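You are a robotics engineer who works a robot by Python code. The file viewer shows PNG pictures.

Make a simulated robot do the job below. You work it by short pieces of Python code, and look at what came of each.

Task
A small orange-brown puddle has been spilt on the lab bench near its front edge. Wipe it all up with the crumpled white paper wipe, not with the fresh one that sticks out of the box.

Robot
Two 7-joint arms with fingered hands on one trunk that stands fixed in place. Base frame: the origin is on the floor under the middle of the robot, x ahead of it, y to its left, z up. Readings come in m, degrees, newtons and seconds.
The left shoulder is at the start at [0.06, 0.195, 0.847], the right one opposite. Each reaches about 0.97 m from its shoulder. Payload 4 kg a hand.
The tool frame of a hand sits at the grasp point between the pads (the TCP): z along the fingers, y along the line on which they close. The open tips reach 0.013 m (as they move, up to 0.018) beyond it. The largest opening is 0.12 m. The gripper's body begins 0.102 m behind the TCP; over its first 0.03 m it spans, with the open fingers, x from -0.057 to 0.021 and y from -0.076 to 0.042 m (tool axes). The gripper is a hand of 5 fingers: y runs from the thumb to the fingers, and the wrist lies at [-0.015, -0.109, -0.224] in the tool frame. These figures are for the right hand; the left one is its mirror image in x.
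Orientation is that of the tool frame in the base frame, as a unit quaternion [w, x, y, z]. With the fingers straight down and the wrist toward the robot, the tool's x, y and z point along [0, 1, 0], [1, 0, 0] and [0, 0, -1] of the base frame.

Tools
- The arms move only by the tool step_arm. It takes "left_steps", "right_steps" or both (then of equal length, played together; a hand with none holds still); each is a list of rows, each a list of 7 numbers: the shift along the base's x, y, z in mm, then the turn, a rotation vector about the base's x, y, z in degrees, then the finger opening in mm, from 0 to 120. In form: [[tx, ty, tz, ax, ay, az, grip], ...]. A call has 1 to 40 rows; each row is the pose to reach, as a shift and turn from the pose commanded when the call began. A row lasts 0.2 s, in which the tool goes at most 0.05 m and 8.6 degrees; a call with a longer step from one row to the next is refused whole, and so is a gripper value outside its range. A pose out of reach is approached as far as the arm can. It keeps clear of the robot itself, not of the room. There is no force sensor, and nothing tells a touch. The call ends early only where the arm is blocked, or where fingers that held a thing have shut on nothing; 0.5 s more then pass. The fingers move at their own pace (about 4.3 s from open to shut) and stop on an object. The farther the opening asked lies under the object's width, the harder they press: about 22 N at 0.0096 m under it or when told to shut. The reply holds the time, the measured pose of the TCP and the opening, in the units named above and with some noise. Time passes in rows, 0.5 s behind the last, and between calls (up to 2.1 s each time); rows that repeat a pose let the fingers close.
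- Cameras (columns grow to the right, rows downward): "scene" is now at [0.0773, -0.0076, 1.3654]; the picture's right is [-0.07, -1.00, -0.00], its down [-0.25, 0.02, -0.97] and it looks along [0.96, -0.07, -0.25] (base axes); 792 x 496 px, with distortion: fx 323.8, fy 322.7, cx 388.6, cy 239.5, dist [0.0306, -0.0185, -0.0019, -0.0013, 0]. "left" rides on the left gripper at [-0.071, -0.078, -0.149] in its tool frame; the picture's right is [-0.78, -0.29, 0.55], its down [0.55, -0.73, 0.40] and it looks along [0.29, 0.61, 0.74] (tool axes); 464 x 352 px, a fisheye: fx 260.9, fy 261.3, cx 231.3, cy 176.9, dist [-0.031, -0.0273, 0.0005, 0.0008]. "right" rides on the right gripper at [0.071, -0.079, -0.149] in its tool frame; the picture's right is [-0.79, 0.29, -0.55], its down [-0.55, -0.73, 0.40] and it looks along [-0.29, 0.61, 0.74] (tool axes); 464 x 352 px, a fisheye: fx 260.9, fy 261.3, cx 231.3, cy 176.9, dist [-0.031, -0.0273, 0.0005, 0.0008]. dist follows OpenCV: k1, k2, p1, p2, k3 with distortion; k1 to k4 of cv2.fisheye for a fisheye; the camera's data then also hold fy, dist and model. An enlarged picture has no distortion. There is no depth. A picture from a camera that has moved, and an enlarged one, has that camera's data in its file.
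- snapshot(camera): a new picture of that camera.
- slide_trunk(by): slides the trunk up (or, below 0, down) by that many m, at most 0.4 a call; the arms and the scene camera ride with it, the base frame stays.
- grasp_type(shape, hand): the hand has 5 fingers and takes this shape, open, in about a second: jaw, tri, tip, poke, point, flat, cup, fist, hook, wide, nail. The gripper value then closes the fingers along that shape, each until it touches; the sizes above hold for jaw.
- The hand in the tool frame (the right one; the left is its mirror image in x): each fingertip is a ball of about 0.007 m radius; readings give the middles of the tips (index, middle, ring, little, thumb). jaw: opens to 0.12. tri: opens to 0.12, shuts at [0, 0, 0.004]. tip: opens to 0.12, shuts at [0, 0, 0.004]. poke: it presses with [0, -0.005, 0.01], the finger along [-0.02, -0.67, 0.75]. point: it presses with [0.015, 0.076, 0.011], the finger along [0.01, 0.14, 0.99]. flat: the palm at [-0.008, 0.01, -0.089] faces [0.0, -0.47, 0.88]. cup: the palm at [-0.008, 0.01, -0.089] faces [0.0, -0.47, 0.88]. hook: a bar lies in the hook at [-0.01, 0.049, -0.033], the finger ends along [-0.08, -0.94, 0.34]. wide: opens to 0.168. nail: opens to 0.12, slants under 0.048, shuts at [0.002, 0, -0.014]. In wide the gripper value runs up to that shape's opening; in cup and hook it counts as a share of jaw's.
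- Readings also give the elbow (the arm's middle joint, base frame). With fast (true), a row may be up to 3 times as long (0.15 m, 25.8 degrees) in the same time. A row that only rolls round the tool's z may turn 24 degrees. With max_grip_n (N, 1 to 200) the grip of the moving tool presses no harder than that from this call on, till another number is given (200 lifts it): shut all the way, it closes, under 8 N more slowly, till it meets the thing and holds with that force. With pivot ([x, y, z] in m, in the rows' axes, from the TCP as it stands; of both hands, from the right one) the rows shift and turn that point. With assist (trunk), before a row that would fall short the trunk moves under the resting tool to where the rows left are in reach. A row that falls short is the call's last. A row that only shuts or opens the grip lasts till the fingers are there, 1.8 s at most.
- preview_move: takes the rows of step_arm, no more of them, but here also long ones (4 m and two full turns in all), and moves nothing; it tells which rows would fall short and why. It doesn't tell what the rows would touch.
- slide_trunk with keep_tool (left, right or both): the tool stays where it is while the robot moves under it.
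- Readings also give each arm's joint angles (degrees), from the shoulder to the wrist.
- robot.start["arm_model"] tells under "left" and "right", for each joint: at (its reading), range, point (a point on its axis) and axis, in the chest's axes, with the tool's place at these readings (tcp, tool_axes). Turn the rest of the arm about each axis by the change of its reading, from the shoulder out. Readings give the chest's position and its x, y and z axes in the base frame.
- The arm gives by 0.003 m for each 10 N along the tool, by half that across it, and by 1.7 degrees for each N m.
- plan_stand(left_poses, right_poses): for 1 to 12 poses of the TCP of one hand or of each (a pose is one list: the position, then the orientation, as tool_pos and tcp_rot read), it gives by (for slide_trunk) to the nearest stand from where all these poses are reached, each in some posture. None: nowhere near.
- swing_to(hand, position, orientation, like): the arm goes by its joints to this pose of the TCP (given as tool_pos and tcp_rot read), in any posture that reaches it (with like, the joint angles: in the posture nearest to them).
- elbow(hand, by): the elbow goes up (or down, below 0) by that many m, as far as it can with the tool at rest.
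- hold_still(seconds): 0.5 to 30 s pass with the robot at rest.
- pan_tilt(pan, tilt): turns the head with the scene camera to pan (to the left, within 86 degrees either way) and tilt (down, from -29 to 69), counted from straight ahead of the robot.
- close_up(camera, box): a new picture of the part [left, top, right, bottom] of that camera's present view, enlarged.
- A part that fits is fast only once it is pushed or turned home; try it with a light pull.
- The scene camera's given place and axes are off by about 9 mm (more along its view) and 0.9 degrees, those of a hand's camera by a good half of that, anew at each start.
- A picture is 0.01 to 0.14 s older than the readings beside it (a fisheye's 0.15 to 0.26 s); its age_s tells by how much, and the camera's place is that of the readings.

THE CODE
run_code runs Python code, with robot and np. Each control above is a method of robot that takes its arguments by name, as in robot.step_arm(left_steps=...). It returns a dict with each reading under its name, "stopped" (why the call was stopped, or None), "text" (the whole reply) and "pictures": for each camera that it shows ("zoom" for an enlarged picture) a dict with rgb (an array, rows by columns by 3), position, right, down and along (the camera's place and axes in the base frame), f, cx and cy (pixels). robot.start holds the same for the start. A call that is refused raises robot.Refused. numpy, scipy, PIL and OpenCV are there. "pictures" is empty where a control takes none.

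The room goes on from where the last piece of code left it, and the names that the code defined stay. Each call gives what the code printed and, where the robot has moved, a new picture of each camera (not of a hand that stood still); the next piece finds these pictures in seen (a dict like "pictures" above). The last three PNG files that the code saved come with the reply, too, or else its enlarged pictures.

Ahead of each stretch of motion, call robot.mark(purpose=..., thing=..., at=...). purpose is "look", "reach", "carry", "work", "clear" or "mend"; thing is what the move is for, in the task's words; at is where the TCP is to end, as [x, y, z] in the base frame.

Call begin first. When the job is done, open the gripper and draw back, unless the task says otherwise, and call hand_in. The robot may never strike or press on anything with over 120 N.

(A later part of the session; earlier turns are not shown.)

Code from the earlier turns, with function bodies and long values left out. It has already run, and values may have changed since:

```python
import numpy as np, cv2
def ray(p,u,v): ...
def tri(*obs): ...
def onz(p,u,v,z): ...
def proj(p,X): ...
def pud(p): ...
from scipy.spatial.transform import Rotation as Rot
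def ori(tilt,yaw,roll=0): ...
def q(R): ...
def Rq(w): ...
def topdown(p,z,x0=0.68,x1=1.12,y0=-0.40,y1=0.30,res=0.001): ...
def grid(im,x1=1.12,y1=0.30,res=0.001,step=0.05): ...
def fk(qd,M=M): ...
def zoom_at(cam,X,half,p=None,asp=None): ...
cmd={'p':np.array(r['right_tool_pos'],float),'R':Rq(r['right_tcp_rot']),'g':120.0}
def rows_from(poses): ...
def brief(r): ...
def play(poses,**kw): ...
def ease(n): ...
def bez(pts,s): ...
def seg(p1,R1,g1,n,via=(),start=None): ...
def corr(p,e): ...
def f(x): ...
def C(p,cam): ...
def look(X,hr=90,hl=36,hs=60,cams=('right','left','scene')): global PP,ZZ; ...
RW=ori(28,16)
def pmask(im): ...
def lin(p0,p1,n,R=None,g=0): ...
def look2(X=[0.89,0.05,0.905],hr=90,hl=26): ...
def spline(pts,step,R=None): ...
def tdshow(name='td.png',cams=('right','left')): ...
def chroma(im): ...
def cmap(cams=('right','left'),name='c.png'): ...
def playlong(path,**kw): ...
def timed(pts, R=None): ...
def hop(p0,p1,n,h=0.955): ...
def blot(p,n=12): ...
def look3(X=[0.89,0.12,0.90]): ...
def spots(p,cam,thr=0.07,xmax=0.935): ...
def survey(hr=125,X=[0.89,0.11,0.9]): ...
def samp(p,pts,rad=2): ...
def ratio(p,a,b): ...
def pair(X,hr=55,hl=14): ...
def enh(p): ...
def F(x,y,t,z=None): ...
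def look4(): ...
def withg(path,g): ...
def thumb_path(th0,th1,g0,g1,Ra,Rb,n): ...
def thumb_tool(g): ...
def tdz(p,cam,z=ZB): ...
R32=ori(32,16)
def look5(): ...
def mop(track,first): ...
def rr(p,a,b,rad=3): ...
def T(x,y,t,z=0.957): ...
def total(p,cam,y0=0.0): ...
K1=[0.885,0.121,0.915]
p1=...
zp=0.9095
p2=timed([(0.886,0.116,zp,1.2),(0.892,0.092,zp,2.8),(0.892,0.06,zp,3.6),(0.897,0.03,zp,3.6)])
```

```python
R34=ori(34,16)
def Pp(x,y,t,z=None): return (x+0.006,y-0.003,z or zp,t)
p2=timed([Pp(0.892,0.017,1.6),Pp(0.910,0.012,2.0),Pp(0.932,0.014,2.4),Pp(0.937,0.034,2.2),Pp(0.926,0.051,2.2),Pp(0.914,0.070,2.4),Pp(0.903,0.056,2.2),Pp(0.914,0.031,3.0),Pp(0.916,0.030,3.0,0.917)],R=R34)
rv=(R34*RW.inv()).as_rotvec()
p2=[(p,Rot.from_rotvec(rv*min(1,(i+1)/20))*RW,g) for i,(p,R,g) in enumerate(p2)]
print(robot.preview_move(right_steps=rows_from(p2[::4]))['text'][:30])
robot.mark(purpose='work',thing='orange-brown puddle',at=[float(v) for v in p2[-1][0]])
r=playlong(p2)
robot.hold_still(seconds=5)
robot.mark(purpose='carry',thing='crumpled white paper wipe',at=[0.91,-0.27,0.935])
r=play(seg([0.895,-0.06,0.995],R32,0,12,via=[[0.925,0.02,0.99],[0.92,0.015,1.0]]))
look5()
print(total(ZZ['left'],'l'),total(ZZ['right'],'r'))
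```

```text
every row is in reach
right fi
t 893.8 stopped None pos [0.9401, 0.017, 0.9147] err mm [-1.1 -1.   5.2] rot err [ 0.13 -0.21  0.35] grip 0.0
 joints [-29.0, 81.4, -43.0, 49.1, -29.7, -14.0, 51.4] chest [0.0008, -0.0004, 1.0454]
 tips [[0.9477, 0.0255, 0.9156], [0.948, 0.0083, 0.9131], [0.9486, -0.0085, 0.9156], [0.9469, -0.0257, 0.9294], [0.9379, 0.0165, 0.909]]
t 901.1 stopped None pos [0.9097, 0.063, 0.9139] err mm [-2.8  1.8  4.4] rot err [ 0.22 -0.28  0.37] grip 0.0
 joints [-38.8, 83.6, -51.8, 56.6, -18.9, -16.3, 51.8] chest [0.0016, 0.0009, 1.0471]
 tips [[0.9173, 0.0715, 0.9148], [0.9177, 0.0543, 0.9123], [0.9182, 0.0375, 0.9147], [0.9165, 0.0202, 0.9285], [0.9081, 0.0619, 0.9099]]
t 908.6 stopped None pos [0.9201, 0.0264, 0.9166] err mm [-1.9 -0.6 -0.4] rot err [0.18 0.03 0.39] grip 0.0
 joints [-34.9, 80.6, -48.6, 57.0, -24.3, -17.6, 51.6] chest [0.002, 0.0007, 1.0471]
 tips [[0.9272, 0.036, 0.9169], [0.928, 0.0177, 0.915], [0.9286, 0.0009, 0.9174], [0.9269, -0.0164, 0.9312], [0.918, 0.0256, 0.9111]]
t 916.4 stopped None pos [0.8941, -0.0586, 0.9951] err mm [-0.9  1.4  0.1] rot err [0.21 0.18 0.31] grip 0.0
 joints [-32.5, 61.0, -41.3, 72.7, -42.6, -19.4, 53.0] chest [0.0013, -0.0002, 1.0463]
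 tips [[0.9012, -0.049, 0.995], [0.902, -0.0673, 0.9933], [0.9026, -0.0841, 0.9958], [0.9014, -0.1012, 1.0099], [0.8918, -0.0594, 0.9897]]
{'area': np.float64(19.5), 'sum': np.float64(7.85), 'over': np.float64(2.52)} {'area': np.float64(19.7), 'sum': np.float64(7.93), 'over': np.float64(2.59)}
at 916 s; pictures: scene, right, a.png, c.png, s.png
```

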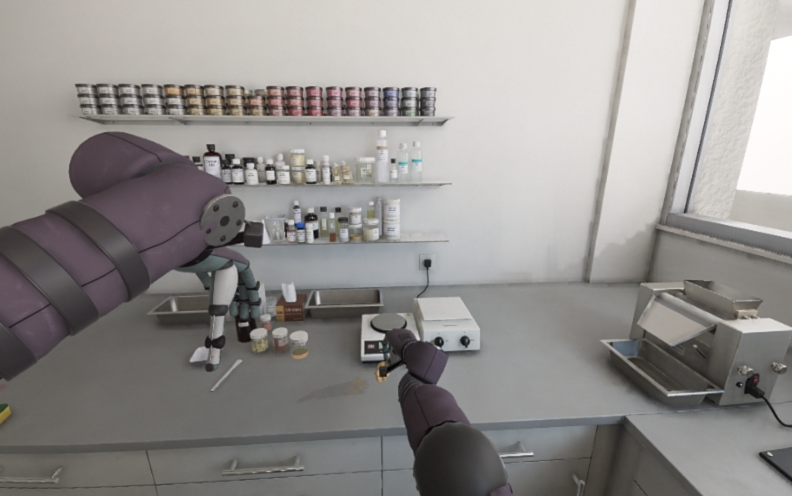

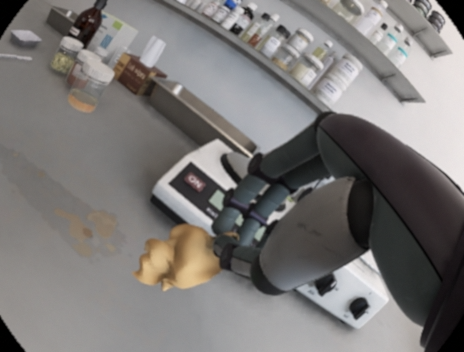

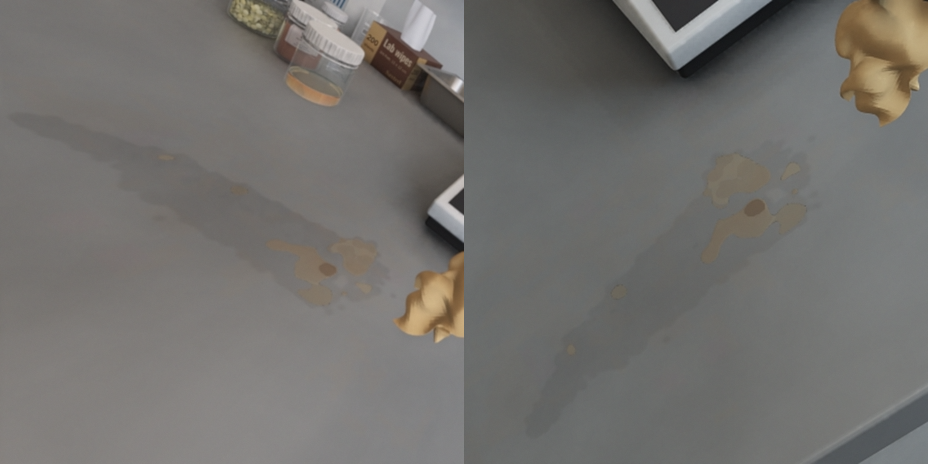

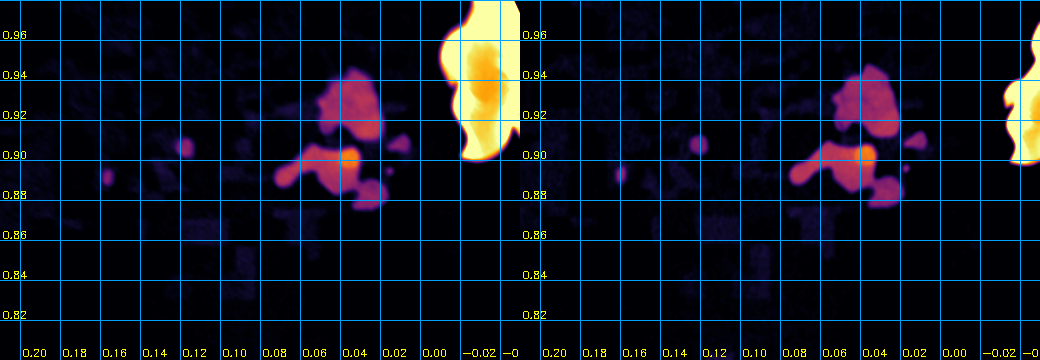

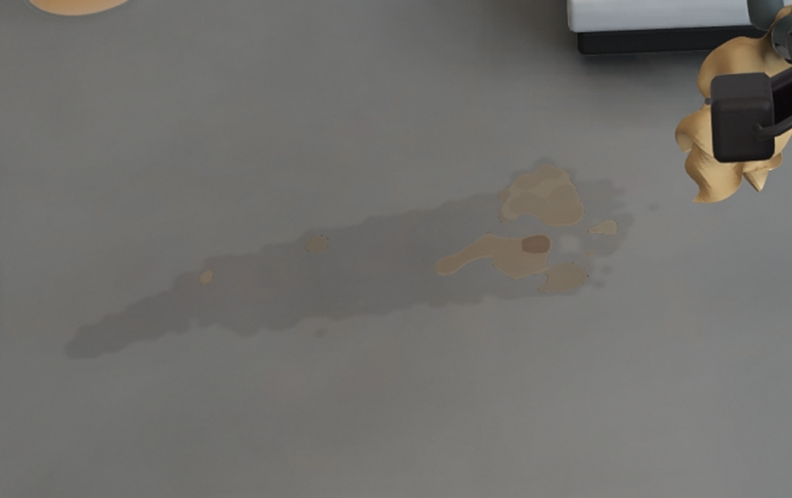

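```python
RP=ori(16,0);PE=[0.906,-0.272,0.934]
rv=(RP*R32.inv()).as_rotvec()
p1=[(bez([cmd['p'],[0.885,-0.16,1.0],[0.895,-0.235,0.99],PE],s),Rot.from_rotvec(rv*min(1,s*1.15))*R32,0) for s in ease(15)]
print(robot.preview_move(right_steps=rows_from(p1))['text'][:30])
robot.mark(purpose='carry',thing='crumpled white paper wipe',at=PE)
r=play(p1)
robot.mark(purpose='clear',thing='crumpled white paper wipe',at=[0.62,-0.33,1.12])
p2=[(np.array(PE),RP,22)]
p2+=seg([0.895,-0.30,0.985],ori(13,0),58,7,via=[[0.904,-0.292,0.95]],start=p2[-1])
r=play(p2)
look([0.89,-0.25,0.92],hr=90,hl=30,hs=50)
```

```text
every row is in reach
right fi
t 920.6 stopped None pos [0.9037, -0.273, 0.9338] err mm [-2.3 -1.  -0.2] rot err [ 0.06 -0.18  0.17] grip 0.0
 joints [-11.2, 62.0, -45.2, 59.0, -105.3, -21.4, 115.6] chest [0.0014, -0.0007, 1.0466]
 tips [[0.9128, -0.2658, 0.9311], [0.9082, -0.2836, 0.9307], [0.905, -0.2999, 0.9343], [0.9031, -0.3159, 0.9495], [0.8999, -0.2732, 0.9293]]
t 923.4 stopped None pos [0.8922, -0.3, 0.9868] err mm [-2.8  0.   1.8] rot err [0.15 0.01 0.1 ] grip 0.0575
 joints [-11.2, 61.8, -57.0, 51.2, -112.5, -35.1, 129.8] chest [0.0024, -0.001, 1.0474]
 tips [[0.9283, -0.2941, 0.99], [0.9286, -0.3112, 0.9899], [0.927, -0.329, 0.9954], [0.9268, -0.3426, 1.0093], [0.8581, -0.2997, 0.9748]]
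at 923 s; pictures: scene, right, 588_zoom.png, 589_zoom.png, 590_zoom.png
```

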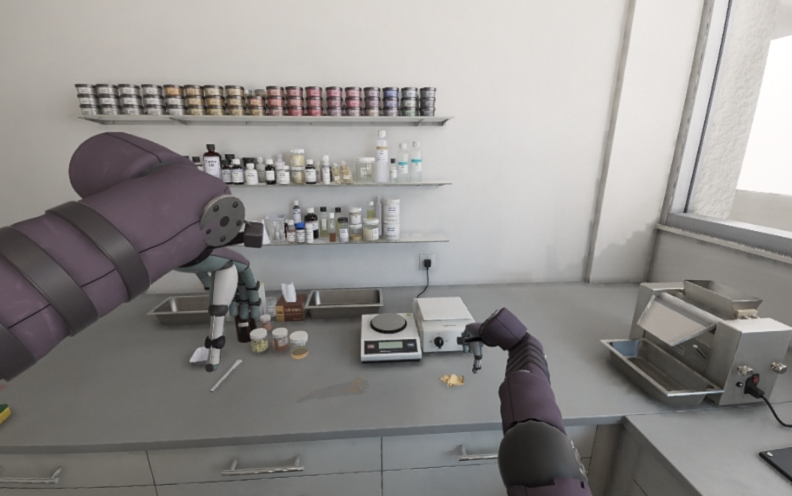

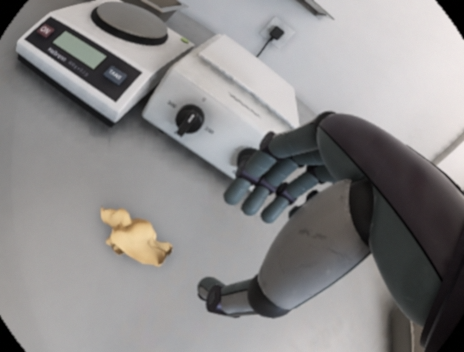

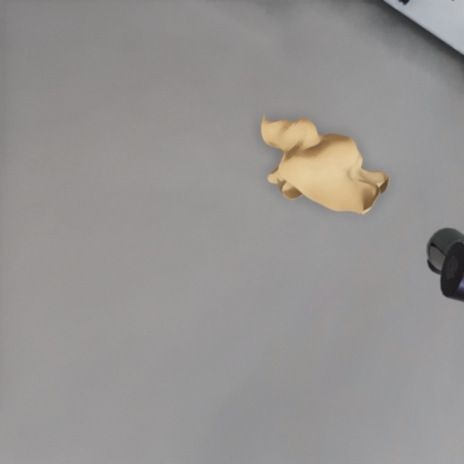

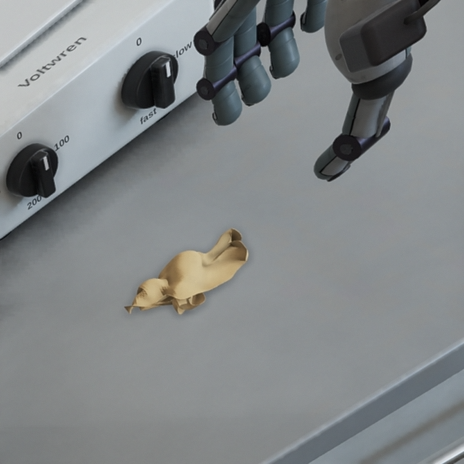

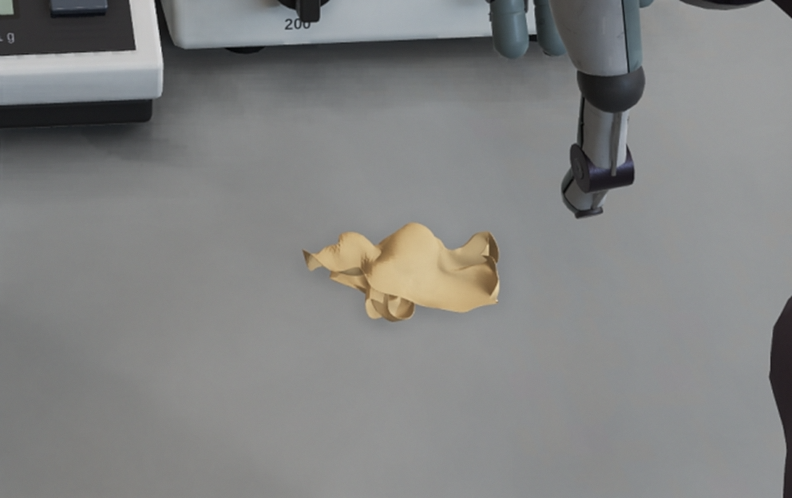

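```python
HE=[0.68,-0.34,1.12]
p1=seg(HE,ori(3,0),120,12,via=[[0.85,-0.31,1.08]])
pv=robot.preview_move(right_steps=rows_from(p1));print(pv['text'])
assert 'every row' in pv['text']
robot.mark(purpose='clear',thing='crumpled white paper wipe',at=HE)
r=play(p1)
f1=robot.close_up(camera='scene',box=[235,275,505,430])
f2=zoom_at('scene',[0.89,0.08,0.90],50)
```

```text
every row is in reach
right fingertips at the last pose, as now bent (base frame): [[0.714, -0.333, 1.117], [0.714, -0.35, 1.117], [0.714, -0.368, 1.121], [0.716, -0.383, 1.138], [0.642, -0.34, 1.115]]
t 926.3 stopped None pos [0.6776, -0.3374, 1.1214] err mm [-2.4  2.6  1.4] rot err [-0.08  0.   -0.16] grip 0.114
 joints [-41.6, 29.1, -76.7, 86.8, -138.7, -43.8, 131.6] chest [0.0011, -0.0011, 1.0477]
 tips [[0.7445, -0.3312, 1.1201], [0.7442, -0.3489, 1.1197], [0.7452, -0.3658, 1.1249], [0.7448, -0.3806, 1.143], [0.611, -0.3363, 1.1162]]
at 927 s; pictures: scene, right, 594_zoom.png, 596_zoom.png
```

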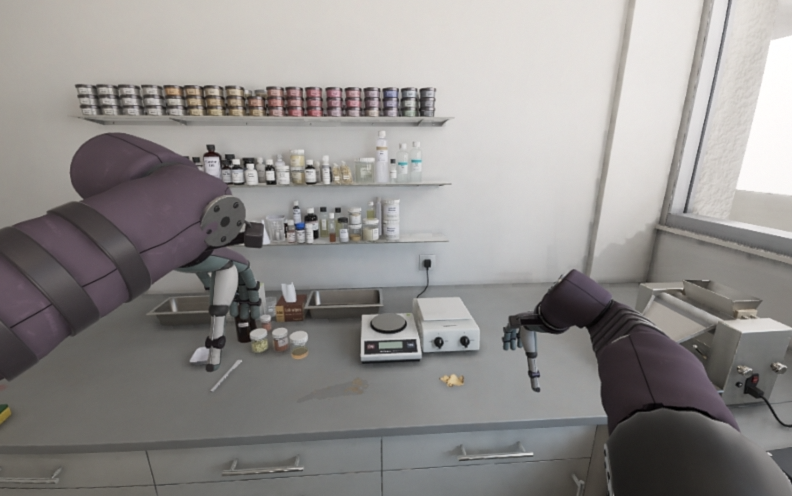

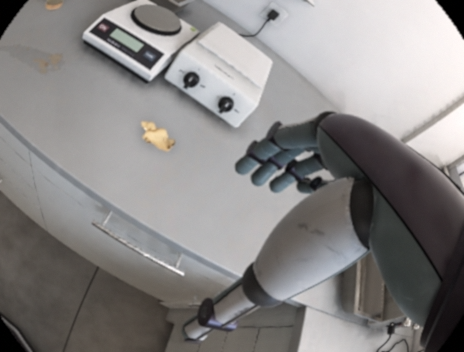

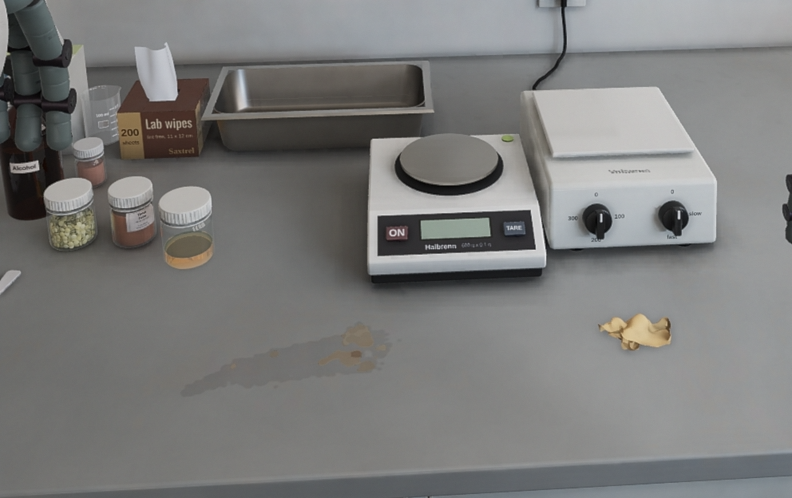

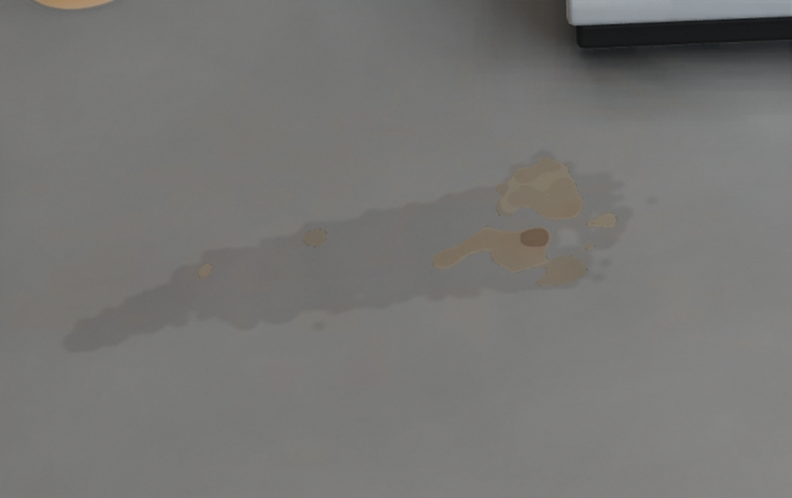

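Request:
hand_in()

```text
Handed in.
```

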